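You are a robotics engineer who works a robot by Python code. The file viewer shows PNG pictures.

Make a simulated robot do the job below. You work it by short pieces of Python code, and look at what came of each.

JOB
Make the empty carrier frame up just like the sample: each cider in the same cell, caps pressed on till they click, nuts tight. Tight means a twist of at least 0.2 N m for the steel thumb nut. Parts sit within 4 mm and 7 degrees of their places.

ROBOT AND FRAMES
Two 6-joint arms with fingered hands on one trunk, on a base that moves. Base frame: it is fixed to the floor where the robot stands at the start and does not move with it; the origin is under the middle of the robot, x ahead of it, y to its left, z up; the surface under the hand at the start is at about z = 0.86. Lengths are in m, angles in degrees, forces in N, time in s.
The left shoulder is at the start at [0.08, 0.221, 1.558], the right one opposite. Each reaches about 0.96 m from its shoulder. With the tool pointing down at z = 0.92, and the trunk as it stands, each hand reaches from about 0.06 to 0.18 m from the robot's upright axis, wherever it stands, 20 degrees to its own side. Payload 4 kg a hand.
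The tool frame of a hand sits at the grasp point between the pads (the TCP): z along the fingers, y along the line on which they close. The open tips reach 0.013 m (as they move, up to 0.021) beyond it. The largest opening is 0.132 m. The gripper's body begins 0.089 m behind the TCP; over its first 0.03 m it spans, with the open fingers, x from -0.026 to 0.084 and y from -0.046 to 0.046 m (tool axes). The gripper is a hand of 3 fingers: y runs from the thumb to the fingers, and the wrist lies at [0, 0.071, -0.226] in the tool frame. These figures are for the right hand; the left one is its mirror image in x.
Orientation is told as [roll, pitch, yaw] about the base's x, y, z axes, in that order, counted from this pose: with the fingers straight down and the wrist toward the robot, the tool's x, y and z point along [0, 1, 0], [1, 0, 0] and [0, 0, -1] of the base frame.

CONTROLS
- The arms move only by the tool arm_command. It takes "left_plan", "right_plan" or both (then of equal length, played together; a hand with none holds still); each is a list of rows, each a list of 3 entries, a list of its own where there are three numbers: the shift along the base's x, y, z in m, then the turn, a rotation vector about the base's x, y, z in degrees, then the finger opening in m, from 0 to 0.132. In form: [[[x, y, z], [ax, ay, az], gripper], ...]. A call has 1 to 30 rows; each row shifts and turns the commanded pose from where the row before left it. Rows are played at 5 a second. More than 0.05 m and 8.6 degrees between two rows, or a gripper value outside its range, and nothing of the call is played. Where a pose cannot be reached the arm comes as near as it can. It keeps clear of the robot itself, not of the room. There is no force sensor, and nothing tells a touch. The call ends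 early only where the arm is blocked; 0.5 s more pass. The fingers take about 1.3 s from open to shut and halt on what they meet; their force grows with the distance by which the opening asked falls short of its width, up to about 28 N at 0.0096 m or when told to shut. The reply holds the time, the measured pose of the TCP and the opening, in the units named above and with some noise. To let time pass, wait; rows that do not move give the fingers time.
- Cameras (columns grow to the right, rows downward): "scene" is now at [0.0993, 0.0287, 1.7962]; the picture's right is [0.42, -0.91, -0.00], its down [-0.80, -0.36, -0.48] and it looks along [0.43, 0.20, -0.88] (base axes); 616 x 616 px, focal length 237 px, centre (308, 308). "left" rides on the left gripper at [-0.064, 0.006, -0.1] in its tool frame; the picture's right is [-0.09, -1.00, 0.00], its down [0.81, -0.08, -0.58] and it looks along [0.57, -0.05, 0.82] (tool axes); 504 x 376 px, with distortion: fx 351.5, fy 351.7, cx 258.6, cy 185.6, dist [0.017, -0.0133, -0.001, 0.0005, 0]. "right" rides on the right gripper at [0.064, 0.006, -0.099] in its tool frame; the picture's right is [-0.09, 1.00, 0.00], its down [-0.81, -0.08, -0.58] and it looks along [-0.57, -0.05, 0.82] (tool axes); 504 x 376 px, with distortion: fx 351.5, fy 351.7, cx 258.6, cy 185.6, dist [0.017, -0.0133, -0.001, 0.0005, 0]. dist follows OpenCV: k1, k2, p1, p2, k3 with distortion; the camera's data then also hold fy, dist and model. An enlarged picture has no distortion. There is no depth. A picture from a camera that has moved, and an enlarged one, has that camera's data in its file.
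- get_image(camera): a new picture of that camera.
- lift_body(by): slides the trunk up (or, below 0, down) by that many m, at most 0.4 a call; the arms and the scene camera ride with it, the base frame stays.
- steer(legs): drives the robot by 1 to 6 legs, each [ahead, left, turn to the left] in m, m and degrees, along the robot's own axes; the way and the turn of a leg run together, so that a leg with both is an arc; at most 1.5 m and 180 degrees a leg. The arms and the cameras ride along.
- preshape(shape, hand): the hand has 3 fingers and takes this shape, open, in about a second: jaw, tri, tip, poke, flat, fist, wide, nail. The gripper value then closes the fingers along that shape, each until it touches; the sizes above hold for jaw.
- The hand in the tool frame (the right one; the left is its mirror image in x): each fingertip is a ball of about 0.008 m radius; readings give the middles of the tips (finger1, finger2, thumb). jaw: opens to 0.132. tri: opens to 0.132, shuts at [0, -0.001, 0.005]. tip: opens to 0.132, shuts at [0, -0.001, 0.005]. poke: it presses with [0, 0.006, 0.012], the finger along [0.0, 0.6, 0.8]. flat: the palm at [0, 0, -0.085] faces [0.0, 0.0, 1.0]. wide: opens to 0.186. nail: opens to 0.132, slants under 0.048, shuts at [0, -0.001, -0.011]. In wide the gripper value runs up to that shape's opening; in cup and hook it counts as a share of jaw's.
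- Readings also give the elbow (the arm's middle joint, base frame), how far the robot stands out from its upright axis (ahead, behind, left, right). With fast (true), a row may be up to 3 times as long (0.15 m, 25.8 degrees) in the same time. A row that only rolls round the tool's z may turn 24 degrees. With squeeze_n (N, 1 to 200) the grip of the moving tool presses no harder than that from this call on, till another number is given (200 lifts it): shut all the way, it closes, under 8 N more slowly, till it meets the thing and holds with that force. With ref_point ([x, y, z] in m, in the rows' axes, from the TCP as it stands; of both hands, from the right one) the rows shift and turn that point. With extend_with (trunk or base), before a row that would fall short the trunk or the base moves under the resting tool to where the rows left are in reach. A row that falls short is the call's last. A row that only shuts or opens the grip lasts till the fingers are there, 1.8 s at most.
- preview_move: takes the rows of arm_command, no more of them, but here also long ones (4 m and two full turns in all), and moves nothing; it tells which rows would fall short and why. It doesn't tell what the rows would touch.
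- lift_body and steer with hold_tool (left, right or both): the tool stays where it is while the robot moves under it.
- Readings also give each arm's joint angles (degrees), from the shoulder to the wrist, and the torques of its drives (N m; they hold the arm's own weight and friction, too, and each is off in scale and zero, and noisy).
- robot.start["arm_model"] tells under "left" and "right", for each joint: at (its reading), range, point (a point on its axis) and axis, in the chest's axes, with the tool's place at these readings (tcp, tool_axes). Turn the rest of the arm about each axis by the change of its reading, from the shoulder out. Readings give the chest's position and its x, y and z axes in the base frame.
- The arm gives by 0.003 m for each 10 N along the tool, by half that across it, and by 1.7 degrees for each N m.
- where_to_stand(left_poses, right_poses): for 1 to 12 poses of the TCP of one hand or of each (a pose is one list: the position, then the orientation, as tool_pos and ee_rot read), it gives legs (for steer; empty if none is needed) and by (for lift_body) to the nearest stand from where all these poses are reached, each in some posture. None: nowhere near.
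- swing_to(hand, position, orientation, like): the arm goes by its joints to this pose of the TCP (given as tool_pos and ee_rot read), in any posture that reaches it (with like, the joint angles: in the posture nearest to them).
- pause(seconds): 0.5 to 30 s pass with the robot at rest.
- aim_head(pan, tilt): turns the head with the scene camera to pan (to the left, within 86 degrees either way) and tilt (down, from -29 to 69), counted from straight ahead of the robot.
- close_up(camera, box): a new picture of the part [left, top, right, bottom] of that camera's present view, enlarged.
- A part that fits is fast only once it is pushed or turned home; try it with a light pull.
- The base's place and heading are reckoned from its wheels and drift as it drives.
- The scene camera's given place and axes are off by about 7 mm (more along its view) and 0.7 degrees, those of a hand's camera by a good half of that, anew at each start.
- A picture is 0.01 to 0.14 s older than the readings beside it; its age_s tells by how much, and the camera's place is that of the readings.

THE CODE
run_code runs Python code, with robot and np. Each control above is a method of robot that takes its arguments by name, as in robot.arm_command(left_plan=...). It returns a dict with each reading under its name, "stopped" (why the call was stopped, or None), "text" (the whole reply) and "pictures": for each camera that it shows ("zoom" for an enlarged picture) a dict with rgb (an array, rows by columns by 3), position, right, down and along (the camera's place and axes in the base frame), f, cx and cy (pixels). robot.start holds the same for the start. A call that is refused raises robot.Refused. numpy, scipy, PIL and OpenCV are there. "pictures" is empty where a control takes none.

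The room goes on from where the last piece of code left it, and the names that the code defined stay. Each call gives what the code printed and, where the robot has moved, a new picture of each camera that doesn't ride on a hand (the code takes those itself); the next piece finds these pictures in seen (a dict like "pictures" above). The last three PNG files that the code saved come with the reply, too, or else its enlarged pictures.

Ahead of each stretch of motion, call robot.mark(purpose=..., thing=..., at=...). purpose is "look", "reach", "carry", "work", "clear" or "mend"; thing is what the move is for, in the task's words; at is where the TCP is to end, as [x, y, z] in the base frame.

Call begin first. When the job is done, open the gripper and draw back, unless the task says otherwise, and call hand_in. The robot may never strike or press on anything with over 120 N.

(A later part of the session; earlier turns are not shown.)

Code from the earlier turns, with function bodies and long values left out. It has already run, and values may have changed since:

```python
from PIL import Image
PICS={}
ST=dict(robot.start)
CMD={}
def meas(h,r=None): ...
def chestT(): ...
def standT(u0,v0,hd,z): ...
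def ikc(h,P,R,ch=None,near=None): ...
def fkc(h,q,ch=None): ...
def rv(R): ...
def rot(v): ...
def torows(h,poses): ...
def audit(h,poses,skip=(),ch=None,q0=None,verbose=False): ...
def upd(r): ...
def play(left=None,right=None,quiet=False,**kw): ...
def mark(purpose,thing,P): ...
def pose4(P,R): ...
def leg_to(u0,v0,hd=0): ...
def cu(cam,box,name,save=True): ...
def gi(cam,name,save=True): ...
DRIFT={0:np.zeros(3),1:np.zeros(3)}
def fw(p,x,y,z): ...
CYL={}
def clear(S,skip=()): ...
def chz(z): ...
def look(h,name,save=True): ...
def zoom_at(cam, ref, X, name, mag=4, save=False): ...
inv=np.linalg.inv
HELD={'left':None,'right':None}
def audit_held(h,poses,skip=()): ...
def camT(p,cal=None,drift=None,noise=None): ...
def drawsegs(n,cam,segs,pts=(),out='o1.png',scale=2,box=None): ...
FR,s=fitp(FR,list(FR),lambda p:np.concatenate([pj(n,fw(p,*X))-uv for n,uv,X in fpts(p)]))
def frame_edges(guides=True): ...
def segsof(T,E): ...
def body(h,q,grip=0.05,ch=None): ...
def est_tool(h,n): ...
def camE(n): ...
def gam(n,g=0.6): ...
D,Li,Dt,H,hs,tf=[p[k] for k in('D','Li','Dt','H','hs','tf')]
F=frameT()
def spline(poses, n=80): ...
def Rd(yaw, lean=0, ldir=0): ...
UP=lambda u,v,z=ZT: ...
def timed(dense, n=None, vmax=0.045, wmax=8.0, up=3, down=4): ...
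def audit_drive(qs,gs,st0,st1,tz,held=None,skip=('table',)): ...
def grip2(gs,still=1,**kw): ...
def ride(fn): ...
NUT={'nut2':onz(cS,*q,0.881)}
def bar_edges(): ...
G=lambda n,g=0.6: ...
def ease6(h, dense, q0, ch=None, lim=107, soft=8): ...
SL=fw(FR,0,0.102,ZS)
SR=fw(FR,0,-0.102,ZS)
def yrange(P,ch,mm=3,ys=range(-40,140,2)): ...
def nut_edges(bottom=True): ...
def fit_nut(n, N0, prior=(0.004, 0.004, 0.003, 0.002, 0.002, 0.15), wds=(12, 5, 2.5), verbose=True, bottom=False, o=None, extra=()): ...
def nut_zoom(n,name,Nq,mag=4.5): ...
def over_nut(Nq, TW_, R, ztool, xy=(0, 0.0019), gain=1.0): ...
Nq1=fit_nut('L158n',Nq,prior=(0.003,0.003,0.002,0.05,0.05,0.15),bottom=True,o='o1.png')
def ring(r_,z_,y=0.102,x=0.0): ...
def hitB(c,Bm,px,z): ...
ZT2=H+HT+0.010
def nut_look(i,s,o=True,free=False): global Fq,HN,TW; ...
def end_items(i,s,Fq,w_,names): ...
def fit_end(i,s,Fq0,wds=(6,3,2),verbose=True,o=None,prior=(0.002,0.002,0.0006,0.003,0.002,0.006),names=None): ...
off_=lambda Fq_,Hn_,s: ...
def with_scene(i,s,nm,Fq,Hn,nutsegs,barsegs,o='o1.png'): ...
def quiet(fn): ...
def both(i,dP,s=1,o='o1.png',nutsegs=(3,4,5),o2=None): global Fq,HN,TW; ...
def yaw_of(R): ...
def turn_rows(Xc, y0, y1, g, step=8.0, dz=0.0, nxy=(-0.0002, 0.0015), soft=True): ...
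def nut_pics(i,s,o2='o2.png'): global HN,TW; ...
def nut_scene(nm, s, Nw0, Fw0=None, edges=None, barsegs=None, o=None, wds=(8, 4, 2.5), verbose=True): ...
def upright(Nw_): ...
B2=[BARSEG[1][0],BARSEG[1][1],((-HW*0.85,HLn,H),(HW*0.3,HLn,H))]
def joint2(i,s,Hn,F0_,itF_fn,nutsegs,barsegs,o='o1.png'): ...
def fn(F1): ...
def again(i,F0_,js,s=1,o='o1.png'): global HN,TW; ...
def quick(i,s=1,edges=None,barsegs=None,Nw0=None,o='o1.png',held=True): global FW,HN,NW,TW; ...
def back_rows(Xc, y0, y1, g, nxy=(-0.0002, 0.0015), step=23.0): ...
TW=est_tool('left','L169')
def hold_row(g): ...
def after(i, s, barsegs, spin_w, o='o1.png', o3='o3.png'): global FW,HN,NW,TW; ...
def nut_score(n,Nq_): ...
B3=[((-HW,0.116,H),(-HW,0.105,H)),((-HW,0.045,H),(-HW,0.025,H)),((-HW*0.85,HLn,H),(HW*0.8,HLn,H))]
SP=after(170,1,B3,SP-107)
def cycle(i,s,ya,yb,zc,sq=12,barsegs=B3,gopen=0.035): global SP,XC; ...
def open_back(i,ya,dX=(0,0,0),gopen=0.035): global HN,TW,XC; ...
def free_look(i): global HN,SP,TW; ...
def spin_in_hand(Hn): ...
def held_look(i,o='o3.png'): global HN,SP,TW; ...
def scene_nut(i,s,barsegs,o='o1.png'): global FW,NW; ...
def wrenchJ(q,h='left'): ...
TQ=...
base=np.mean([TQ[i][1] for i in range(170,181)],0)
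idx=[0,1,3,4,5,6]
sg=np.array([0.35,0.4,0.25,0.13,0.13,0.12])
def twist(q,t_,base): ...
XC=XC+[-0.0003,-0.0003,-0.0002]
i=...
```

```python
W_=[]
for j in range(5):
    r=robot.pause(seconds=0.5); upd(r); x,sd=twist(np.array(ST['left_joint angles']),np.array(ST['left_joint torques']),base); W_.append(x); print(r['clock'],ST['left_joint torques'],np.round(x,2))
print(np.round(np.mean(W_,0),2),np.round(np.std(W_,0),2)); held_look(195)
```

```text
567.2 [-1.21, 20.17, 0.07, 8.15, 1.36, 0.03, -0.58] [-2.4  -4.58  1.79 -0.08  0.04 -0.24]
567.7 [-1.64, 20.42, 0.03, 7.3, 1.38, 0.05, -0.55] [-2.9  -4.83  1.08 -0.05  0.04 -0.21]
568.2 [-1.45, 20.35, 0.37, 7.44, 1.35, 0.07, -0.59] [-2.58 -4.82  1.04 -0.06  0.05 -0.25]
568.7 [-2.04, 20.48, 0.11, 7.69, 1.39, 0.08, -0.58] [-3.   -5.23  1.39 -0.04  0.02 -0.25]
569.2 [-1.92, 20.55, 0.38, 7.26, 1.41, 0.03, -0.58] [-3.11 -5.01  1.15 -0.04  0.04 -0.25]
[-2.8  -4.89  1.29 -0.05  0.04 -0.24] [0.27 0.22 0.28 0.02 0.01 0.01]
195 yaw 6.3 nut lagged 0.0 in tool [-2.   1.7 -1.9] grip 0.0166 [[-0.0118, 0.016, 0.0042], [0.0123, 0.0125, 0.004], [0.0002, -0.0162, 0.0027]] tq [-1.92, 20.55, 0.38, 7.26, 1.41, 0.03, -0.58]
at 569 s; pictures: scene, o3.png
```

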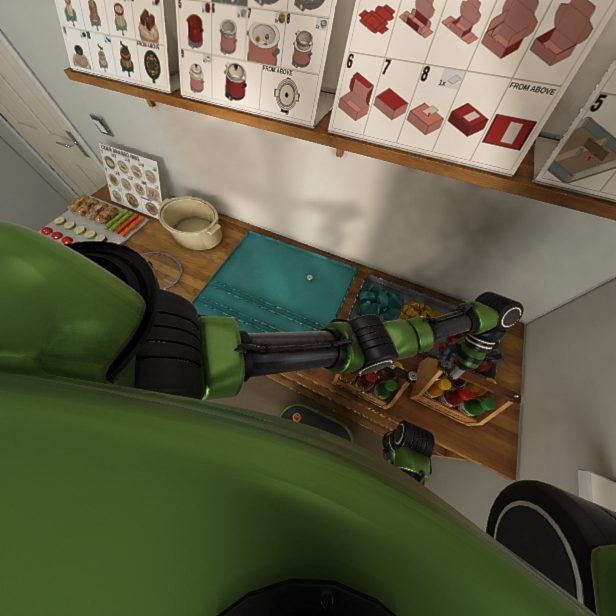

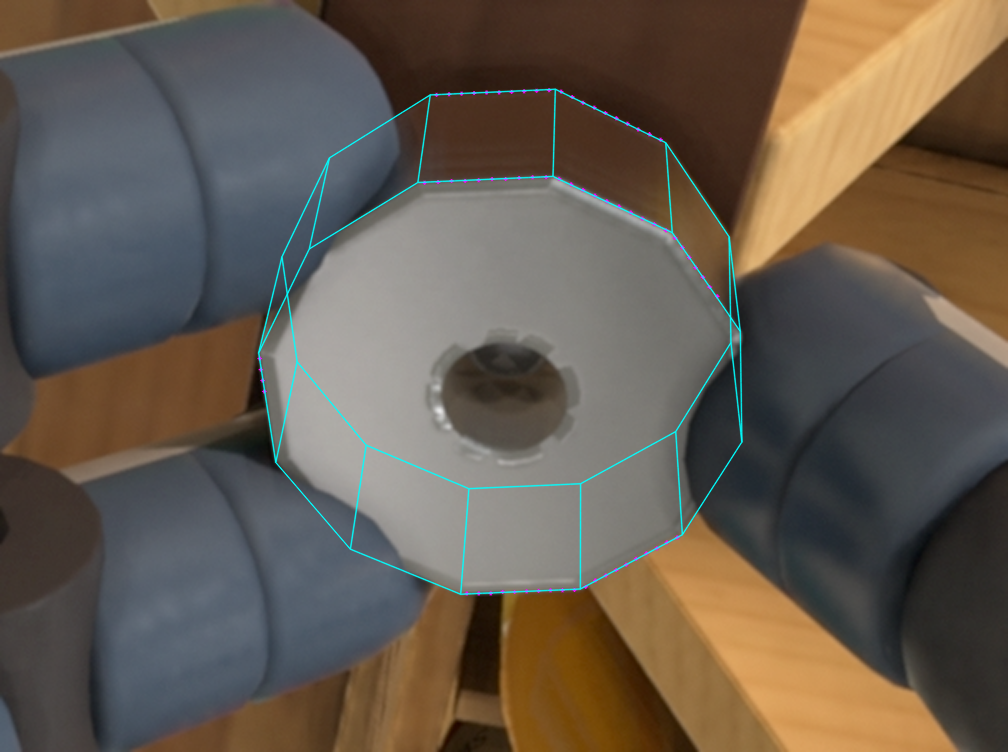

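```python
open_back(196,56,dX=(0.0003,0.0005,0.0))
```

```text
L196 tcp [ 0.52   -0.091   1.1051] err mm [1.6 2.4 3.3] rot [-0.29  0.22 -0.02]
shift mm [ 1.  -0.3  0.1] turn [0.27 0.02 0.67] sd [0.  0.  0.1] [0.14 0.09 0.21] res px [0.21, 0.2, 0.19, 0.05, 0.16, 0.31, 0.82, 0.33, 0.03, 0.19, 0.1, 0.14, 0.14, 0.19, 0.12, 0.23]
nut in tool [-0.98  1.25 -1.1 ] world [ 0.5214 -0.0907  1.106 ] spin change 0.7 tq [0.82, 15.7, 0.16, 7.4, 0.6, 0.0, -0.08]
at 572 s; pictures: scene, o1.png
```

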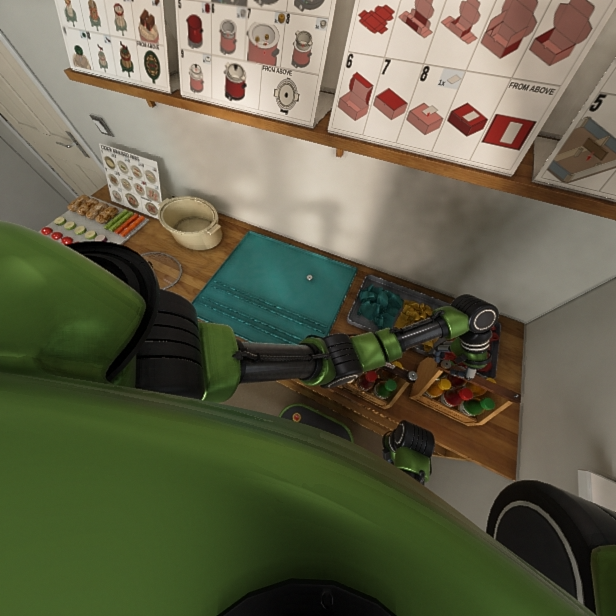

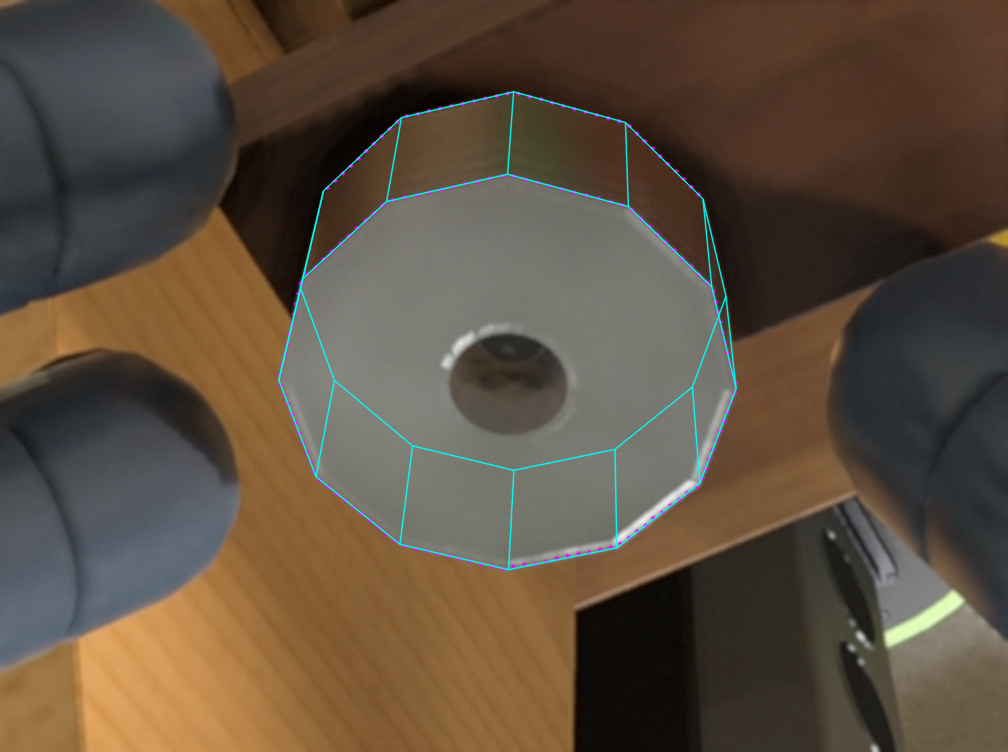

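```python
XC=XC+[0.0004,-0.0003,0.0]; P0=XC-Rd(56)@np.array([-0.0002,0.0015,0]); sp0=SP
r=play(left=[(P0,Rd(56),0.035),(P0,Rd(56),0.0)]+turn_rows(XC,56,31,0.0,step=8.4),squeeze_n=200,quiet=True); lag=held_look(197,o='o2.png'); print('nut turned',round((sp0-SP+5)%30-5,1)); sp1=SP
r=play(left=turn_rows(XC,31,6,0.0,step=8.4),quiet=True); lag=held_look(198); print('nut turned',round((sp1-SP+5)%30-5,1),np.round(twist(np.array(ST['left_joint angles']),np.array(ST['left_joint torques']),base)[0],2))
r=robot.pause(seconds=0.5); upd(r); print(ST['left_joint torques'],np.round(twist(np.array(ST['left_joint angles']),np.array(ST['left_joint torques']),base)[0],2))
gi('scene','S198',False); zoom_at('scene','S198',SL+[-0.004,0,0.005],'S198m',mag=30); scene_nut(198,1,B3)
```

```text
197 yaw 32.0 nut lagged 14.1 in tool [-1.3  2.2 -2. ] grip 0.0148 [[-0.0116, 0.0159, 0.0057], [0.0119, 0.014, 0.0041], [-0.0003, -0.0159, 0.0034]] tq [0.72, 18.31, -0.12, 6.39, 0.12, -0.36, -0.39]
nut turned 9.9
198 yaw 6.6 nut lagged 20.2 in tool [1.4 2.3 2.1] grip 0.0138 [[-0.0123, 0.0176, 0.0058], [0.012, 0.0088, 0.0032], [-0.0006, -0.0148, 0.0035]] tq [-2.62, 21.0, 0.17, 7.82, 1.41, 0.85, -1.06]
nut turned 5.2 [-1.22 -8.5  -0.86 -0.03  0.01 -0.48]
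[-2.47, 21.34, 0.29, 8.05, 1.62, 0.85, -1.1] [-1.37 -8.65 -0.17 -0.05  0.04 -0.45]
S198m off the axis sideways 0.86 mm; gap to the bar if on the axis 1.54 mm; spin -43.9 res [0.4, 0.5, 0.3, 0.1, 0.2, 0.1] bar shift [ 0.3 -0.7] 0.49
at 576 s; pictures: scene, o2.png, o3.png, o1.png
```

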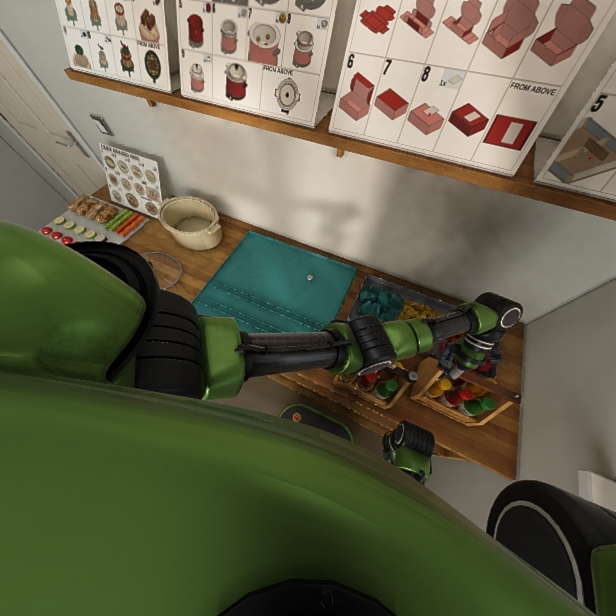

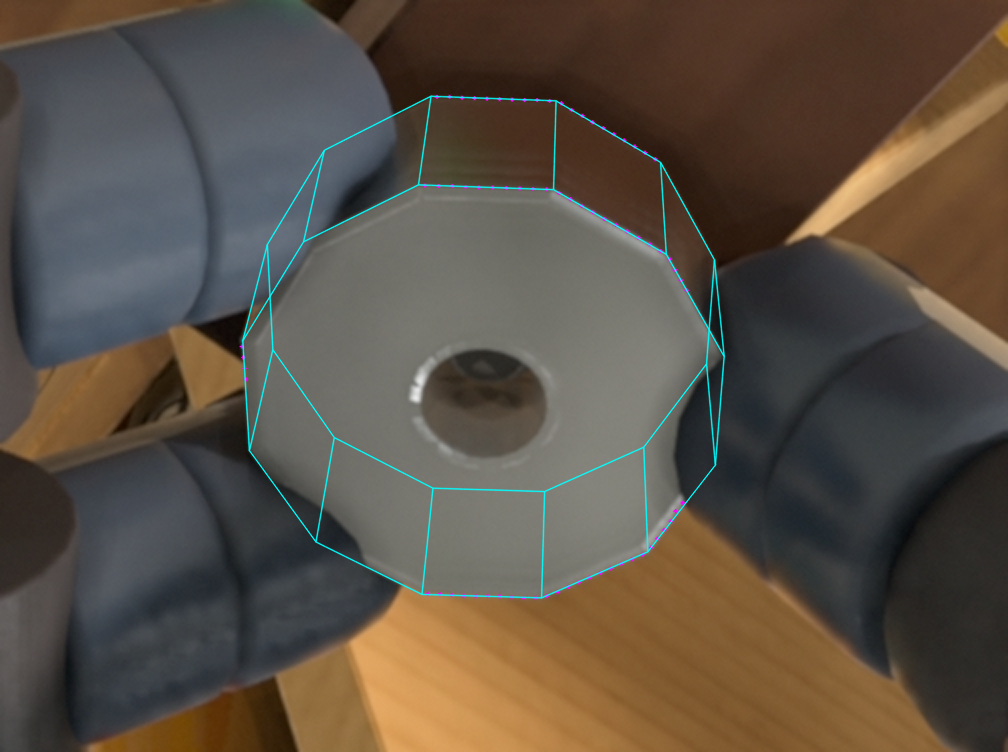

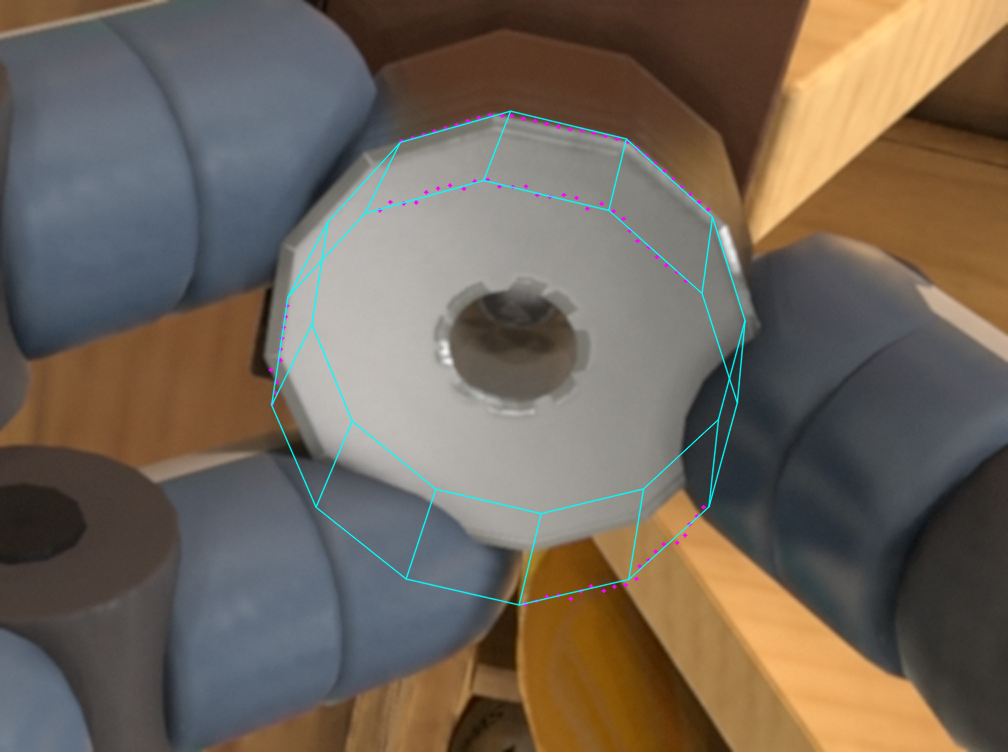

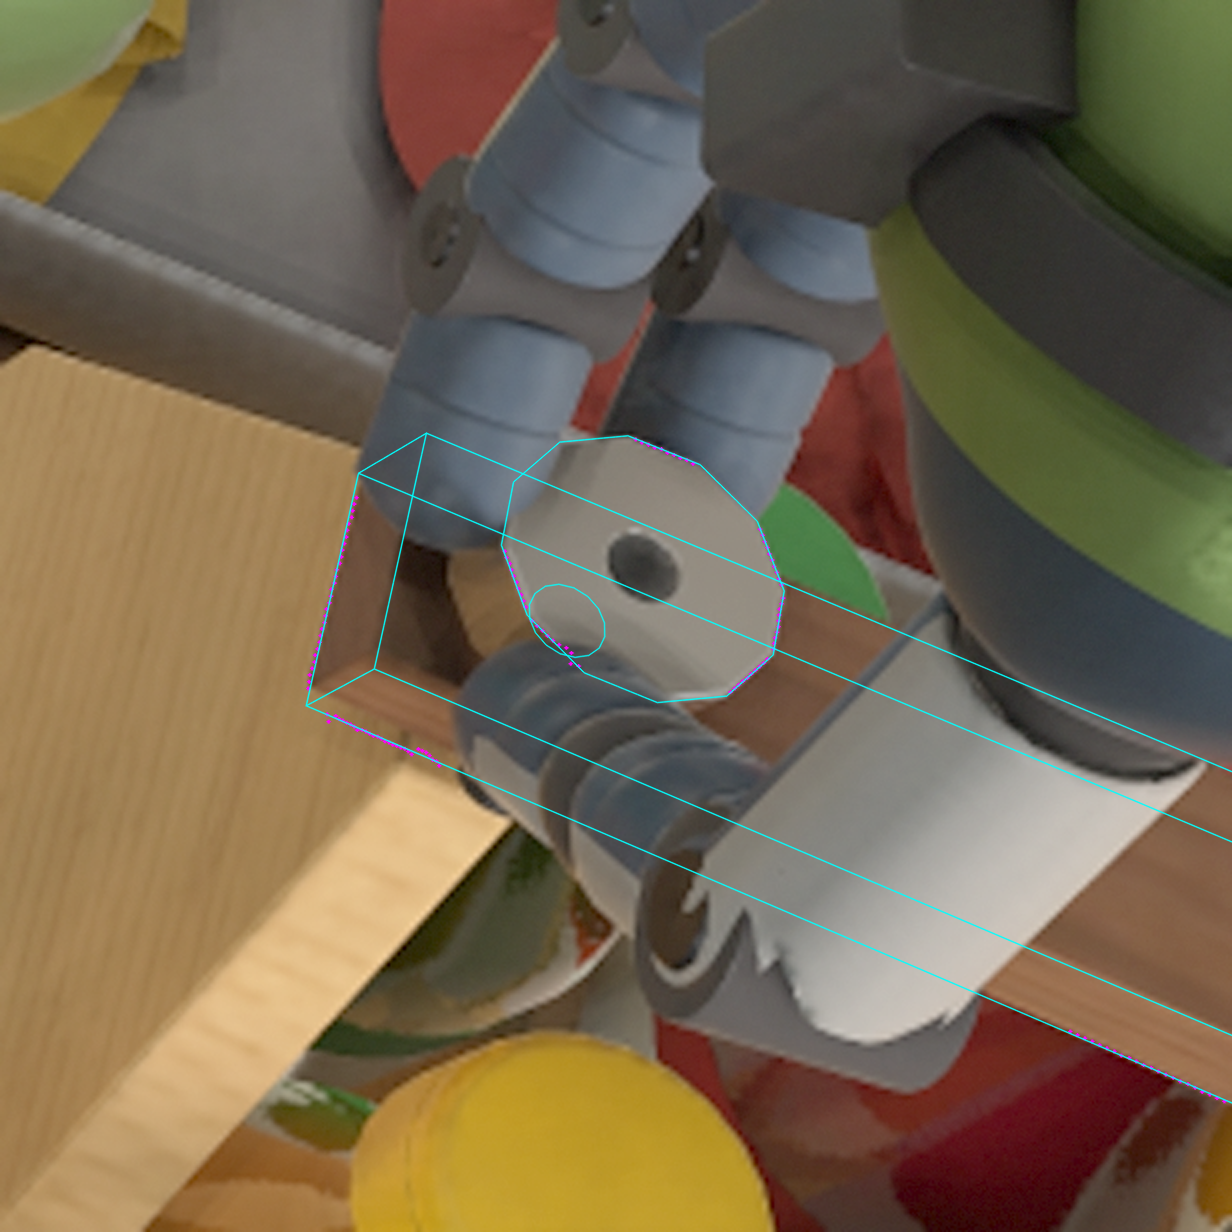

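```python
N1=NUT['nut1']; CYL['nutL']=(0.5213,-0.091,0.013,1.088,1.1055)
for tz in(1.55,1.54,1.53,1.52,1.51,1.50):
    ch_=chz(tz); o=[]
    for y_ in(110,130,150,165):
        q_=ikc('left',np.r_[N1[:2],0.880],Rd(y_),ch_); o.append(None if q_ is None else np.round(q_[[1,3,4,5,6]]).astype(int).tolist())
    print(tz,o)
print([(v0,[yrange(np.r_[SR[:2],z_],standT(0.0756,v0,0,1.577)) for z_ in(1.104,1.112)]) for v0 in(-0.04,-0.025,-0.015,-0.005,0.01)])
qR=np.array(ST['right_joint angles'])
for v0,tz in((0.19,1.51),(-0.015,1.577),(-0.03,1.577)): print(v0,tz,clear(body('right',qR,0.04,standT(0.0756,v0,0,tz)),()))
```

```text
1.55 [None, None, None, None]
1.54 [None, None, None, None]
1.53 [None, None, None, [44, 20, 32, -31, 132]]
1.52 [None, None, None, [40, 29, 28, -35, 137]]
1.51 [None, None, [43, 26, 38, -43, 116], [39, 34, 26, -38, 140]]
1.5 [None, None, [41, 32, 36, -46, 119], [37, 39, 24, -41, 142]]
[(-0.04, ['18-116 138-138', '20-116 138-138']), (-0.025, ['14-116 138-138', '16-116 138-138']), (-0.015, ['8-116 136-138', '12-116 136-138']), (-0.005, ['-12-116 136-138', '4-114 136-138']), (0.01, ['2-114 134-138', '0-114 134-138'])]
0.19 1.51 (0.057, 'sample', 18)
-0.015 1.577 (0.127, 'side', 27)
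-0.03 1.577 (0.112, 'side', 27)
at 576 s; pictures: none, as the robot has not moved
```

```python
HELD['left']=None; Pl,Rl,_=CMD['left']; dzT=chestT()[0][2]-1.512; off0=np.array([0.0015,0.002,0.0025])
hov=np.r_[N1[:2],0.912+dzT]-off0
d_=spline([(Pl,Rl,0.038),(Pl+[0,0.001,0.014],Rd(14),0.038),(Pl+[0.006,0.012,0.033],Rd(30),0.038),(np.array([0.595,0.05,1.155]),Rd(66),0.038),(np.array([0.68,0.25,1.12]),Rd(115),0.038),(np.array([0.77,0.445,1.03]),Rd(156),0.038),(hov,Rd(165),0.038)],200)
e_=ease6('left',d_,np.array(ST['left_joint angles']),None,lim=112.5,soft=1.0); print(max(round(float(np.linalg.norm(rv(a[1]@b[1].T))),1) for a,b in zip(d_,e_)))
pl=timed(e_,vmax=0.044,wmax=8.2,up=2,down=3); q=audit('left',pl[2:]); print(np.round([p[0][2] for p in pl[:5]],4),[clear(body('left',ikc('left',p[0],p[1]),0.038),('frame','bar')) for p in pl[:5]])
print(robot.preview_move(left_plan=torows('left',[hold_row(0.038)]+pl))['text'][:120])
```

```text
0.0
left 21 rows; joint margin (np.float64(6.2), 0) max dq 16.7 clear ((0.012, 'nutL', 26), 0) q end [ 10.  35.   0.  46.  22. -45. 145.]
[1.1069 1.1159 1.1271 1.1351 1.1422] [(0.005, 'nutL', 24), (0.006, 'nutL', 25), (0.012, 'nutL', 26), (0.016, 'nutL', 26), (0.023, 'nutL', 26)]
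every row is in reach
left fingertips at the last pose, as now bent (base frame): [[0.664, 0.655, 0.972], [0.672, 0.63,
at 576 s; pictures: scene
```

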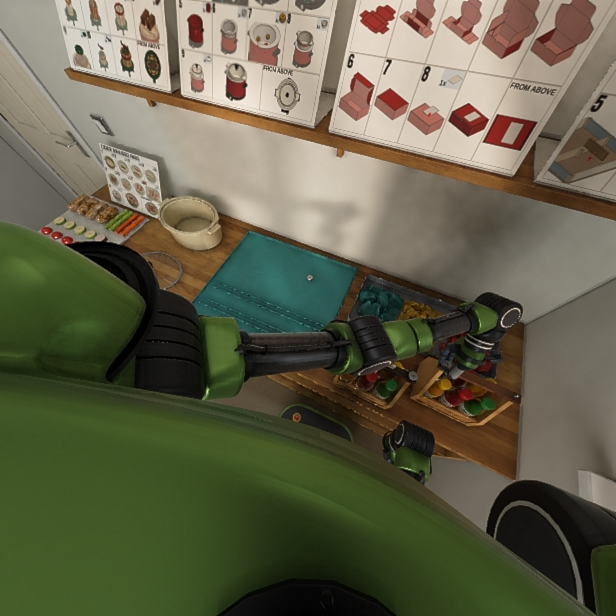

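```python
mark('clear','thumb nut',pl[2][0]); r=play(left=[hold_row(0.038)],quiet=True)
look('left','L199',False); TW=est_tool('left','L199'); Ng=inv(TW)@pose4([0,0,0],rot([0,0,-46])); Ng[:3,3]=[0,0.0015,-0.001]; nut_zoom('L199','L199n',Ng,3.0); HN=fit_nut('L199n',Ng,prior=(0.003,0.003,0.003,0.005,0.005,0.15),bottom=True,wds=(16,6,2),o='o1.png'); SPL=float(np.degrees(np.arctan2(*(TW@HN)[1::-1,0]))); print(HN[:3,3],SPL,ST['left_grip_width'])
assert np.linalg.norm(HN[:2,3])<0.004
mark('reach','thumb nut',np.r_[N1[:2],0.881]); r=play(left=pl); assert not r['stopped']
r=ride(lambda: robot.lift_body(by=-float(dzT))); look('left','L200')
gi('scene','S200',False); zoom_at('scene','S200',SL+[0,-0.1,-0.02],'S200f',mag=5); Image.fromarray(G('S200f',0.7)).save('o2.png')
```

```text
L199 tcp [ 0.5205 -0.089   1.1054] err mm [2.2 3.5 3.7] rot [ 0.18 -0.02  0.15]
shift mm [ 1.4 -0.4  0.4] turn [0.42 0.12 1.03] sd [0.  0.  0.1] [0.13 0.12 0.22] res px [0.2, 0.26, 0.08, 0.02, 0.12, 0.21, 0.02, 0.23, 0.11, 0.25, 0.12, 0.28, 0.16, 0.11, 0.11]
[-0.0013  0.002  -0.0014] -44.96885195814456 0.0395
left P [0.7949 0.4935 0.9776] rpy [  0.    0.1 164.9] err mm [0.6 2.8 2.5] rot [-0.  -0.1 -0.1] grip 0.039 q [9.9, 33.7, 0.0, 49.0, 21.8, -47.4, 145.1] tq [-0.74, 15.91, 0.18, 6.26, 0.2, 0.32, 0.06]
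left meas-cmd [2.2 1.5 1.7] 0.039
right meas-cmd [2.2 3.6 0.6] 0.0398
None [0.0808 0.1911 1.5121]
L200 tcp [0.7949 0.4921 0.913 ] err mm [1.8 0.7 1.6] rot [-0.01 -0.12 -0.24]
at 585 s; pictures: scene, o1.png, L200.png, o2.png
```

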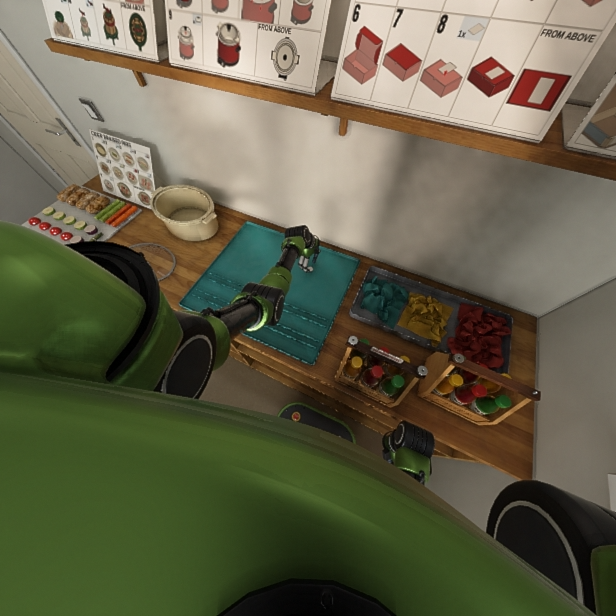

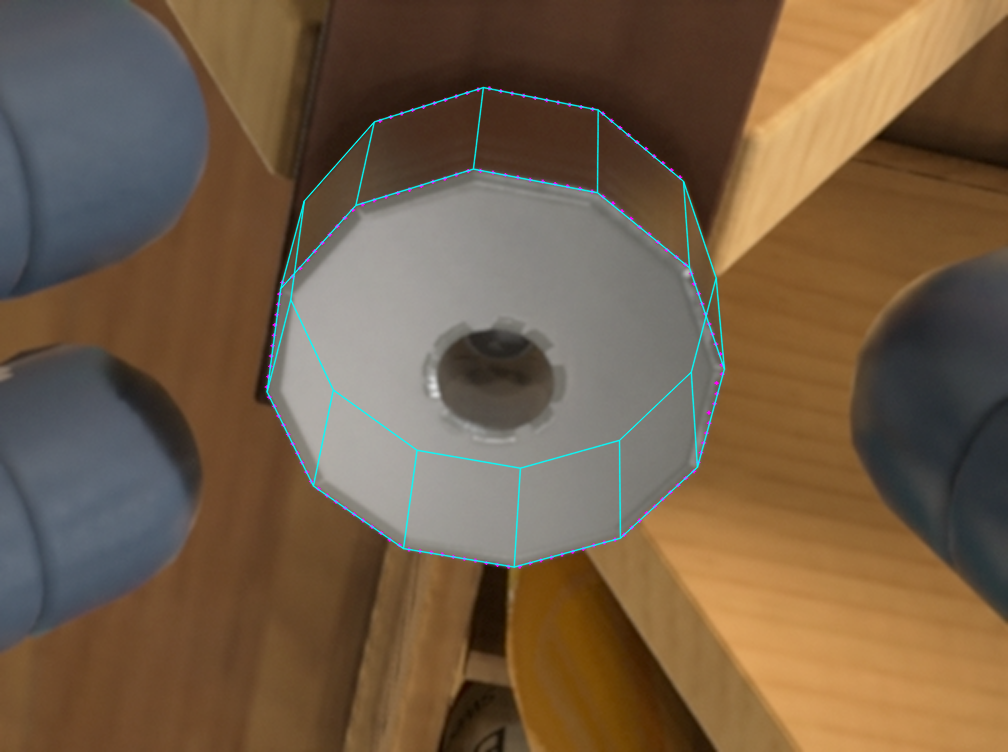

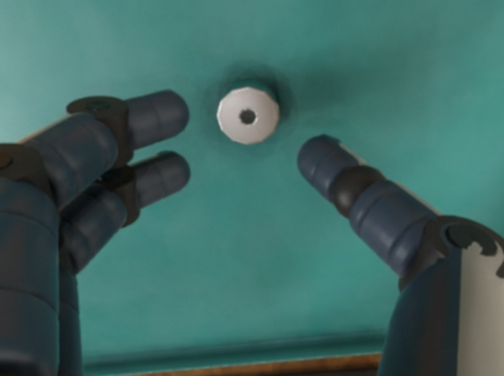

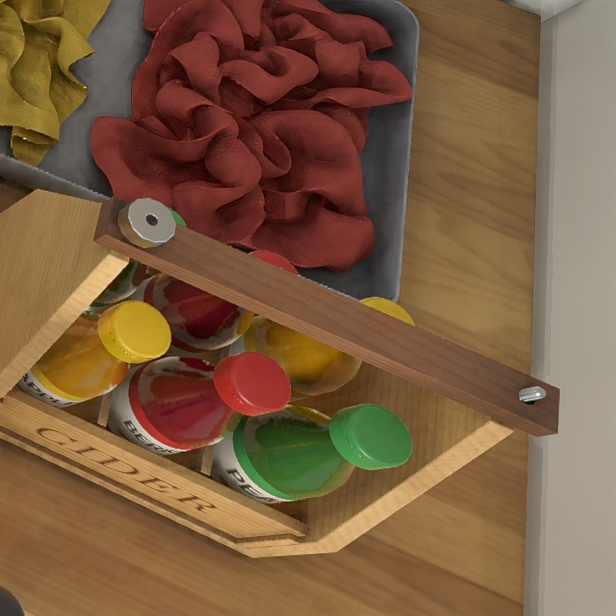

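```python
TW=est_tool('left','L200'); Ng=inv(TW)@pose4(N1,np.eye(3)); nut_zoom('L200','L200n',Ng,4.0); best=None
for da in(0,10,20):
    Nq_=fit_nut('L200n',Ng@pose4([0,0,0],rot([0,0,da])),prior=(0.004,0.004,0.002,0.002,0.002,0.15),wds=(18,8,3),verbose=False); sc=nut_score('L200n',Nq_)
    if best is None or sc>best[0]: best=(sc,Nq_)
Nq=fit_nut('L200n',best[1],prior=(0.002,0.002,0.002,0.002,0.002,0.1),wds=(3,2),bottom=True,o='o1.png'); Nw=TW@Nq; print(Nq[:3,3],Nw[:3,3],'spin in tool',spin_in_hand(Nq)%30,'first nut',spin_in_hand(Nq1)%30)
Pl,Rl,_=CMD['left']; Pg=over_nut(Nq,TW,Rl,-0.0012,xy=(-0.0002,0.0016)); print(Pg-Pl)
r=play(left=[(np.r_[Pg[:2],Pl[2]-0.008],Rl,0.032),(np.r_[Pg[:2],Pl[2]-0.02],Rl,0.032),(Pg+[0,0,0.003],Rl,0.032),(Pg,Rl,0.032)],quiet=True)
look('left','L201',False); TW=est_tool('left','L201'); nut_zoom('L201','L201n',inv(TW)@Nw,3.0); Nq=fit_nut('L201n',inv(TW)@Nw,bottom=True,o='o2.png'); print(Nq[:3,3],ST['left_fingertips'])
```

```text
shift mm [-0.  -0.1 -0.2] turn [-0.24  0.14 -0.04] sd [0.  0.  0.1] [0.13 0.12 0.19] res px [0.17, 0.12, 0.11, 0.17, 0.35, 0.03, 0.22, 0.24, 0.01, 0.03, 0.03, 0.35, 0.21, 0.22, 0.22]
[-0.001  -0.0009  0.0318] [0.7963 0.4932 0.8812] spin in tool 26.406185738819914 first nut 0.9227456239213012
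[ 0.0027  0.0001 -0.033 ]
L201 tcp [0.7986 0.4928 0.8788] err mm [2.8 1.3 0.5] rot [-0.06 -0.08 -0.24]
shift mm [ 0.4  0.4 -0.9] turn [-0.02 -0.03  0.14] sd [0.  0.  0.1] [0.08 0.09 0.21] res px [0.21, 1.33, 0.11, 0.17, 0.46, 0.24, 2.44, 0.02, 0.15, 0.04, 0.04, 0.23, 0.24, 0.02, 0.05, 0.02]
[-0.0003  0.0017 -0.0018] [[-0.0118, 0.0236, 0.006], [0.0119, 0.0232, 0.005], [-0.0007, -0.0254, 0.0041]]
at 586 s; pictures: scene, o1.png, o2.png
```

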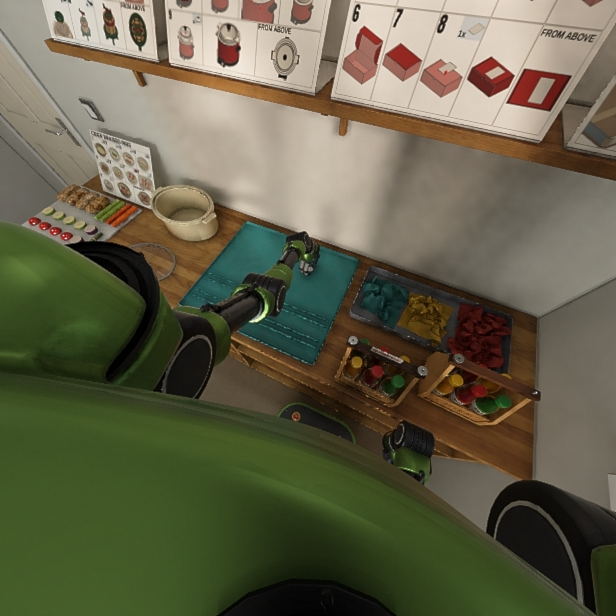

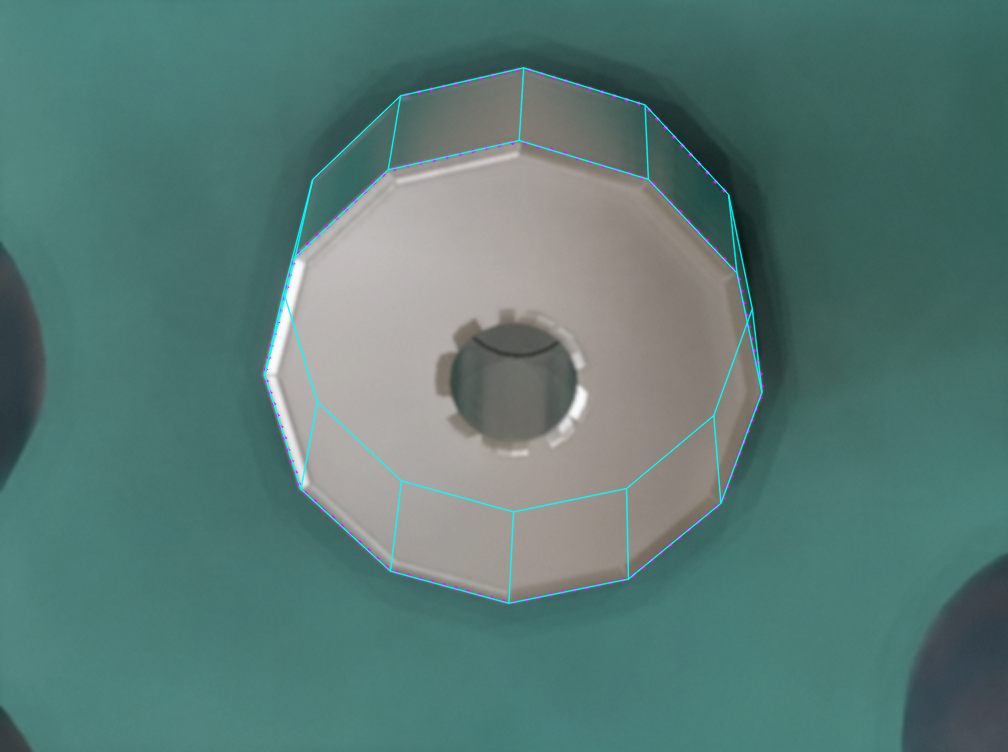

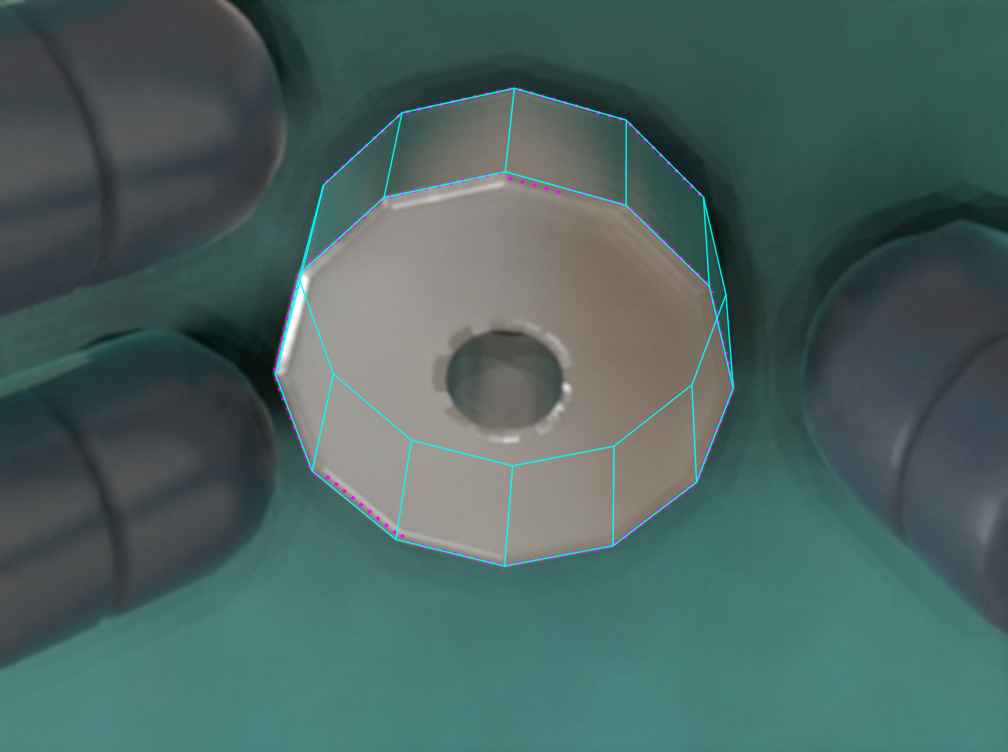

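```python
r=grip2({'left':0.0},still=1,squeeze_n=15); CYL.pop('nut1',None); HELD['left']=np.array([[0,0.002,0.005,0.014]])
look('left','L202',False); nut_zoom('L202','L202n',Nq,3.2); HN=fit_nut('L202n',Nq,prior=(0.002,0.002,0.0015,0.02,0.02,0.15),bottom=True,wds=(9,4,2)); print(HN[:3,3],HN[:3,2]); assert 0.013<r['left_grip_width']<0.023
SR=fw(FR,0,-0.102,ZT2)+[0.0003,0,0]
mark('carry','thumb nut',SR+[0,0,0.008]); r=ride(lambda: robot.lift_body(by=float(dzT)+0.002))
look('left','L203',False); nut_zoom('L203','L203n',HN,3.2); HN=fit_nut('L203n',HN,prior=(0.002,0.002,0.0015,0.02,0.02,0.15),bottom=True,wds=(6,3,2),o='o1.png'); print(HN[:3,3],HN[:3,2],ST['left_grip_width'])
Pl,Rl,_=CMD['left']; V1=-0.012; dv=ST_v=0.19-V1; Pe=SR+[0,dv,0.029+0.0145]-Rd(113)@np.array([-0.0002,0.0015,0])
d_=spline([(Pl,Rl,0.0),(np.array([0.765,0.44,1.02]),Rd(158),0.0),(np.array([0.68,0.25,1.125]),Rd(138),0.0),(np.array([0.60,0.05,1.16]),Rd(122),0.0),(Pe+[0.015,0.03,0.010],Rd(114),0.0),(Pe,Rd(113),0.0)],200)
pl=timed(d_,vmax=0.043,wmax=7.5,up=2,down=4); qL=audit('left',pl); audit_held('left',pl)
audit_drive({'left':qL,'right':np.array(ST['right_joint angles'])},{'left':0.016,'right':0.04},(0.0756,0.19),(0.0756,V1),chestT()[0][2]); print(Pe)
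```

```text
left grip 0.0192 [[-0.0121, 0.016, 0.0049], [0.0122, 0.0147, 0.0051], [-0.0001, -0.0187, 0.0025]]
L202 tcp [0.7976 0.4921 0.8792] err mm [1.8 0.6 0.9] rot [ 0.04 -0.06 -0.16]
shift mm [0.5 0.1 1. ] turn [-1.87 -0.51  2.88] sd [0.  0.  0.1] [0.18 0.19 0.27] res px [0.49, 2.67, 0.25, 0.24, 0.16, 0.13, 0.07, 0.11, 0.03, 0.01, 0.12]
[-0.0007  0.0014 -0.0028] [-0.0216  0.0275 -0.9994]
left meas-cmd [2.5 1.  2. ] 0.019
right meas-cmd [1.9 3.1 1.8] 0.0398
None [0.082  0.1915 1.5782]
L203 tcp [0.7984 0.4927 0.9461] err mm [2.1 1.  1.8] rot [ 0.05 -0.1  -0.26]
shift mm [-0.3 -0.2 -0.6] turn [-0.21 -0.53 -0.6 ] sd [0.  0.  0.1] [0.17 0.19 0.27] res px [0.25, 0.3, 0.12, 0.54, 2.0, 0.23, 0.15, 0.22, 0.24, 0.15, 0.04]
[-0.0004  0.0015 -0.0022] [-0.0191  0.0371 -0.9991] 0.019
left 20 rows; joint margin (np.float64(5.5), 19) max dq 12.3 clear ((0.022, 'nutL', 25), 19) q end [-53.  30.   0.  82.   9. -73. 167.]
left held clear ((0.017, 'nutL', 0), 19) [0.072, 0.128, 0.17, 0.173, 0.163, 0.146, 0.133, 0.098, 0.039, 0.02]
left drive clear ((0.016, 'nutL', 42), np.float64(0.0))
right drive clear ((0.073, 'sample', 20), np.float64(0.0))
[ 0.5146 -0.0944  1.1418]
at 589 s; pictures: scene, o1.png
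```

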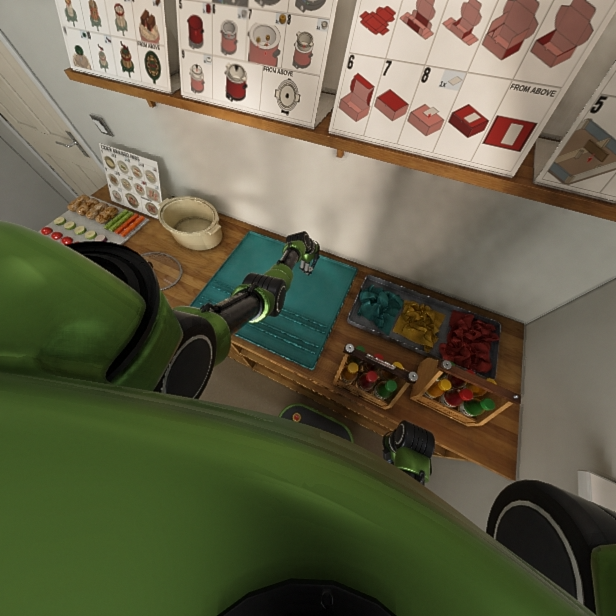

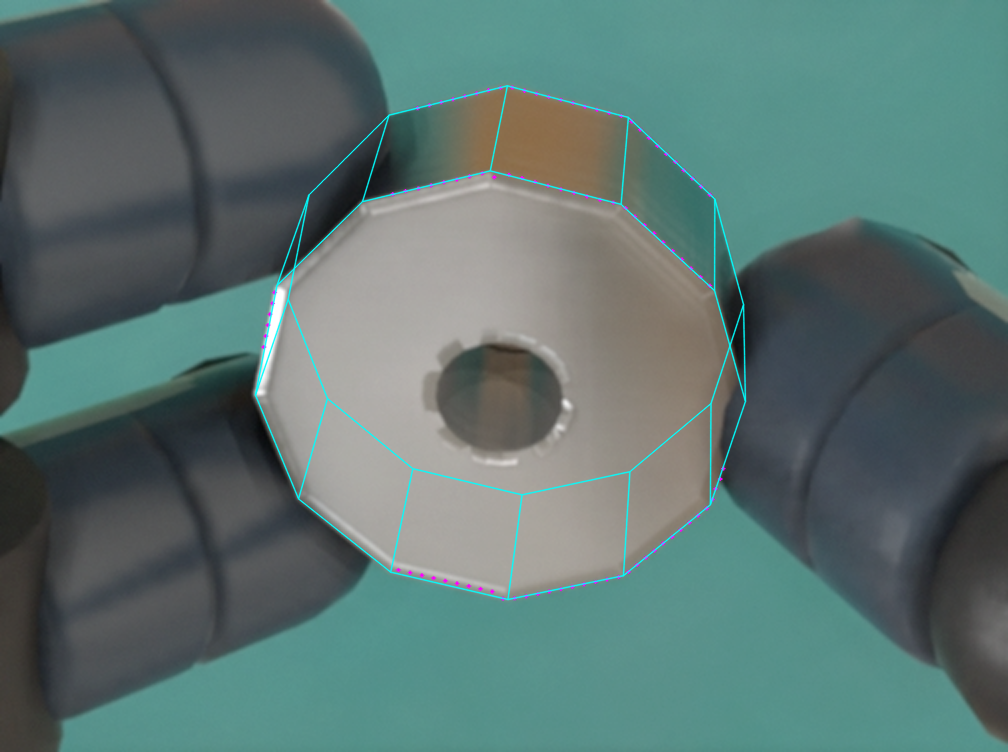

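```python
r=play(left=pl); assert not r['stopped']
look('left','L204',False); nut_zoom('L204','L204n',HN,3.2); HN=fit_nut('L204n',HN,prior=(0.002,0.002,0.0015,0.02,0.02,0.15),bottom=True,wds=(6,3,2),verbose=False); print(HN[:3,3],HN[:3,2],ST['left_grip_width']); assert meas('left')[0][2]>1.138
r=ride(lambda: robot.steer(legs=[leg_to(0.0756,V1)])); STAND=8; DRIFT[8]=np.zeros(3)
look('left','L205'); TW=est_tool('left','L205'); nut_zoom('L205','L205n',HN,3.2); HN=fit_nut('L205n',HN,prior=(0.002,0.002,0.0015,0.02,0.02,0.15),bottom=True,wds=(6,3,2),verbose=False); print(HN[:3,3],HN[:3,2])
cu('left',[160,20,340,154],'L205s',False); drawsegs(gam('L205s',0.7),camE('L205s'),segsof(F,frame_edges(False)+ring(0.003,ZT2-0.0012,-0.1015))+segsof(F@UP(0,0,H),bar_edges()),out='o2.png',scale=2);
gi('scene','S205',False); zoom_at('scene','S205',SR+[-0.004,0,0.005],'S205m',mag=30); drawsegs(gam('S205m',0.6),camT('S205m'),segsof(F@UP(0,0,H),bar_edges())+segsof(TW@HN,nut_edges()),out='o1.png',scale=2);
```

```text
left P [ 0.5158 -0.0939  1.1429] rpy [ -0.2   0.2 113.1] err mm [1.2 0.5 1.1] rot [-0.1 -0.3  0.1] grip 0.0185 q [-53.5, 29.5, 0.0, 83.6, 8.8, -73.7, 167.0] tq [0.53, 14.78, -0.84, 6.86, 0.22, 0.33, 0.02]
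L204 tcp [ 0.5142 -0.0941  1.1448] err mm [-0.4  0.3  2.9] rot [ 0.   -0.3   0.19]
[-0.0005  0.0013 -0.0023] [-0.0141  0.0301 -0.9994] 0.0185
left meas-cmd [-0.4 -0.1  3.9] 0.0184
right meas-cmd [-0.2  0.3  2.9] 0.0398
None [ 0.0785 -0.0105  1.5773]
L205 tcp [ 0.5112 -0.2951  1.1444] err mm [-0.5  0.7  3.5] rot [ 0.16 -0.06  0.13]
[-0.0005  0.0011 -0.0024] [-0.0041  0.0233 -0.9997]
at 596 s; pictures: scene, L205.png, o2.png, o1.png
```

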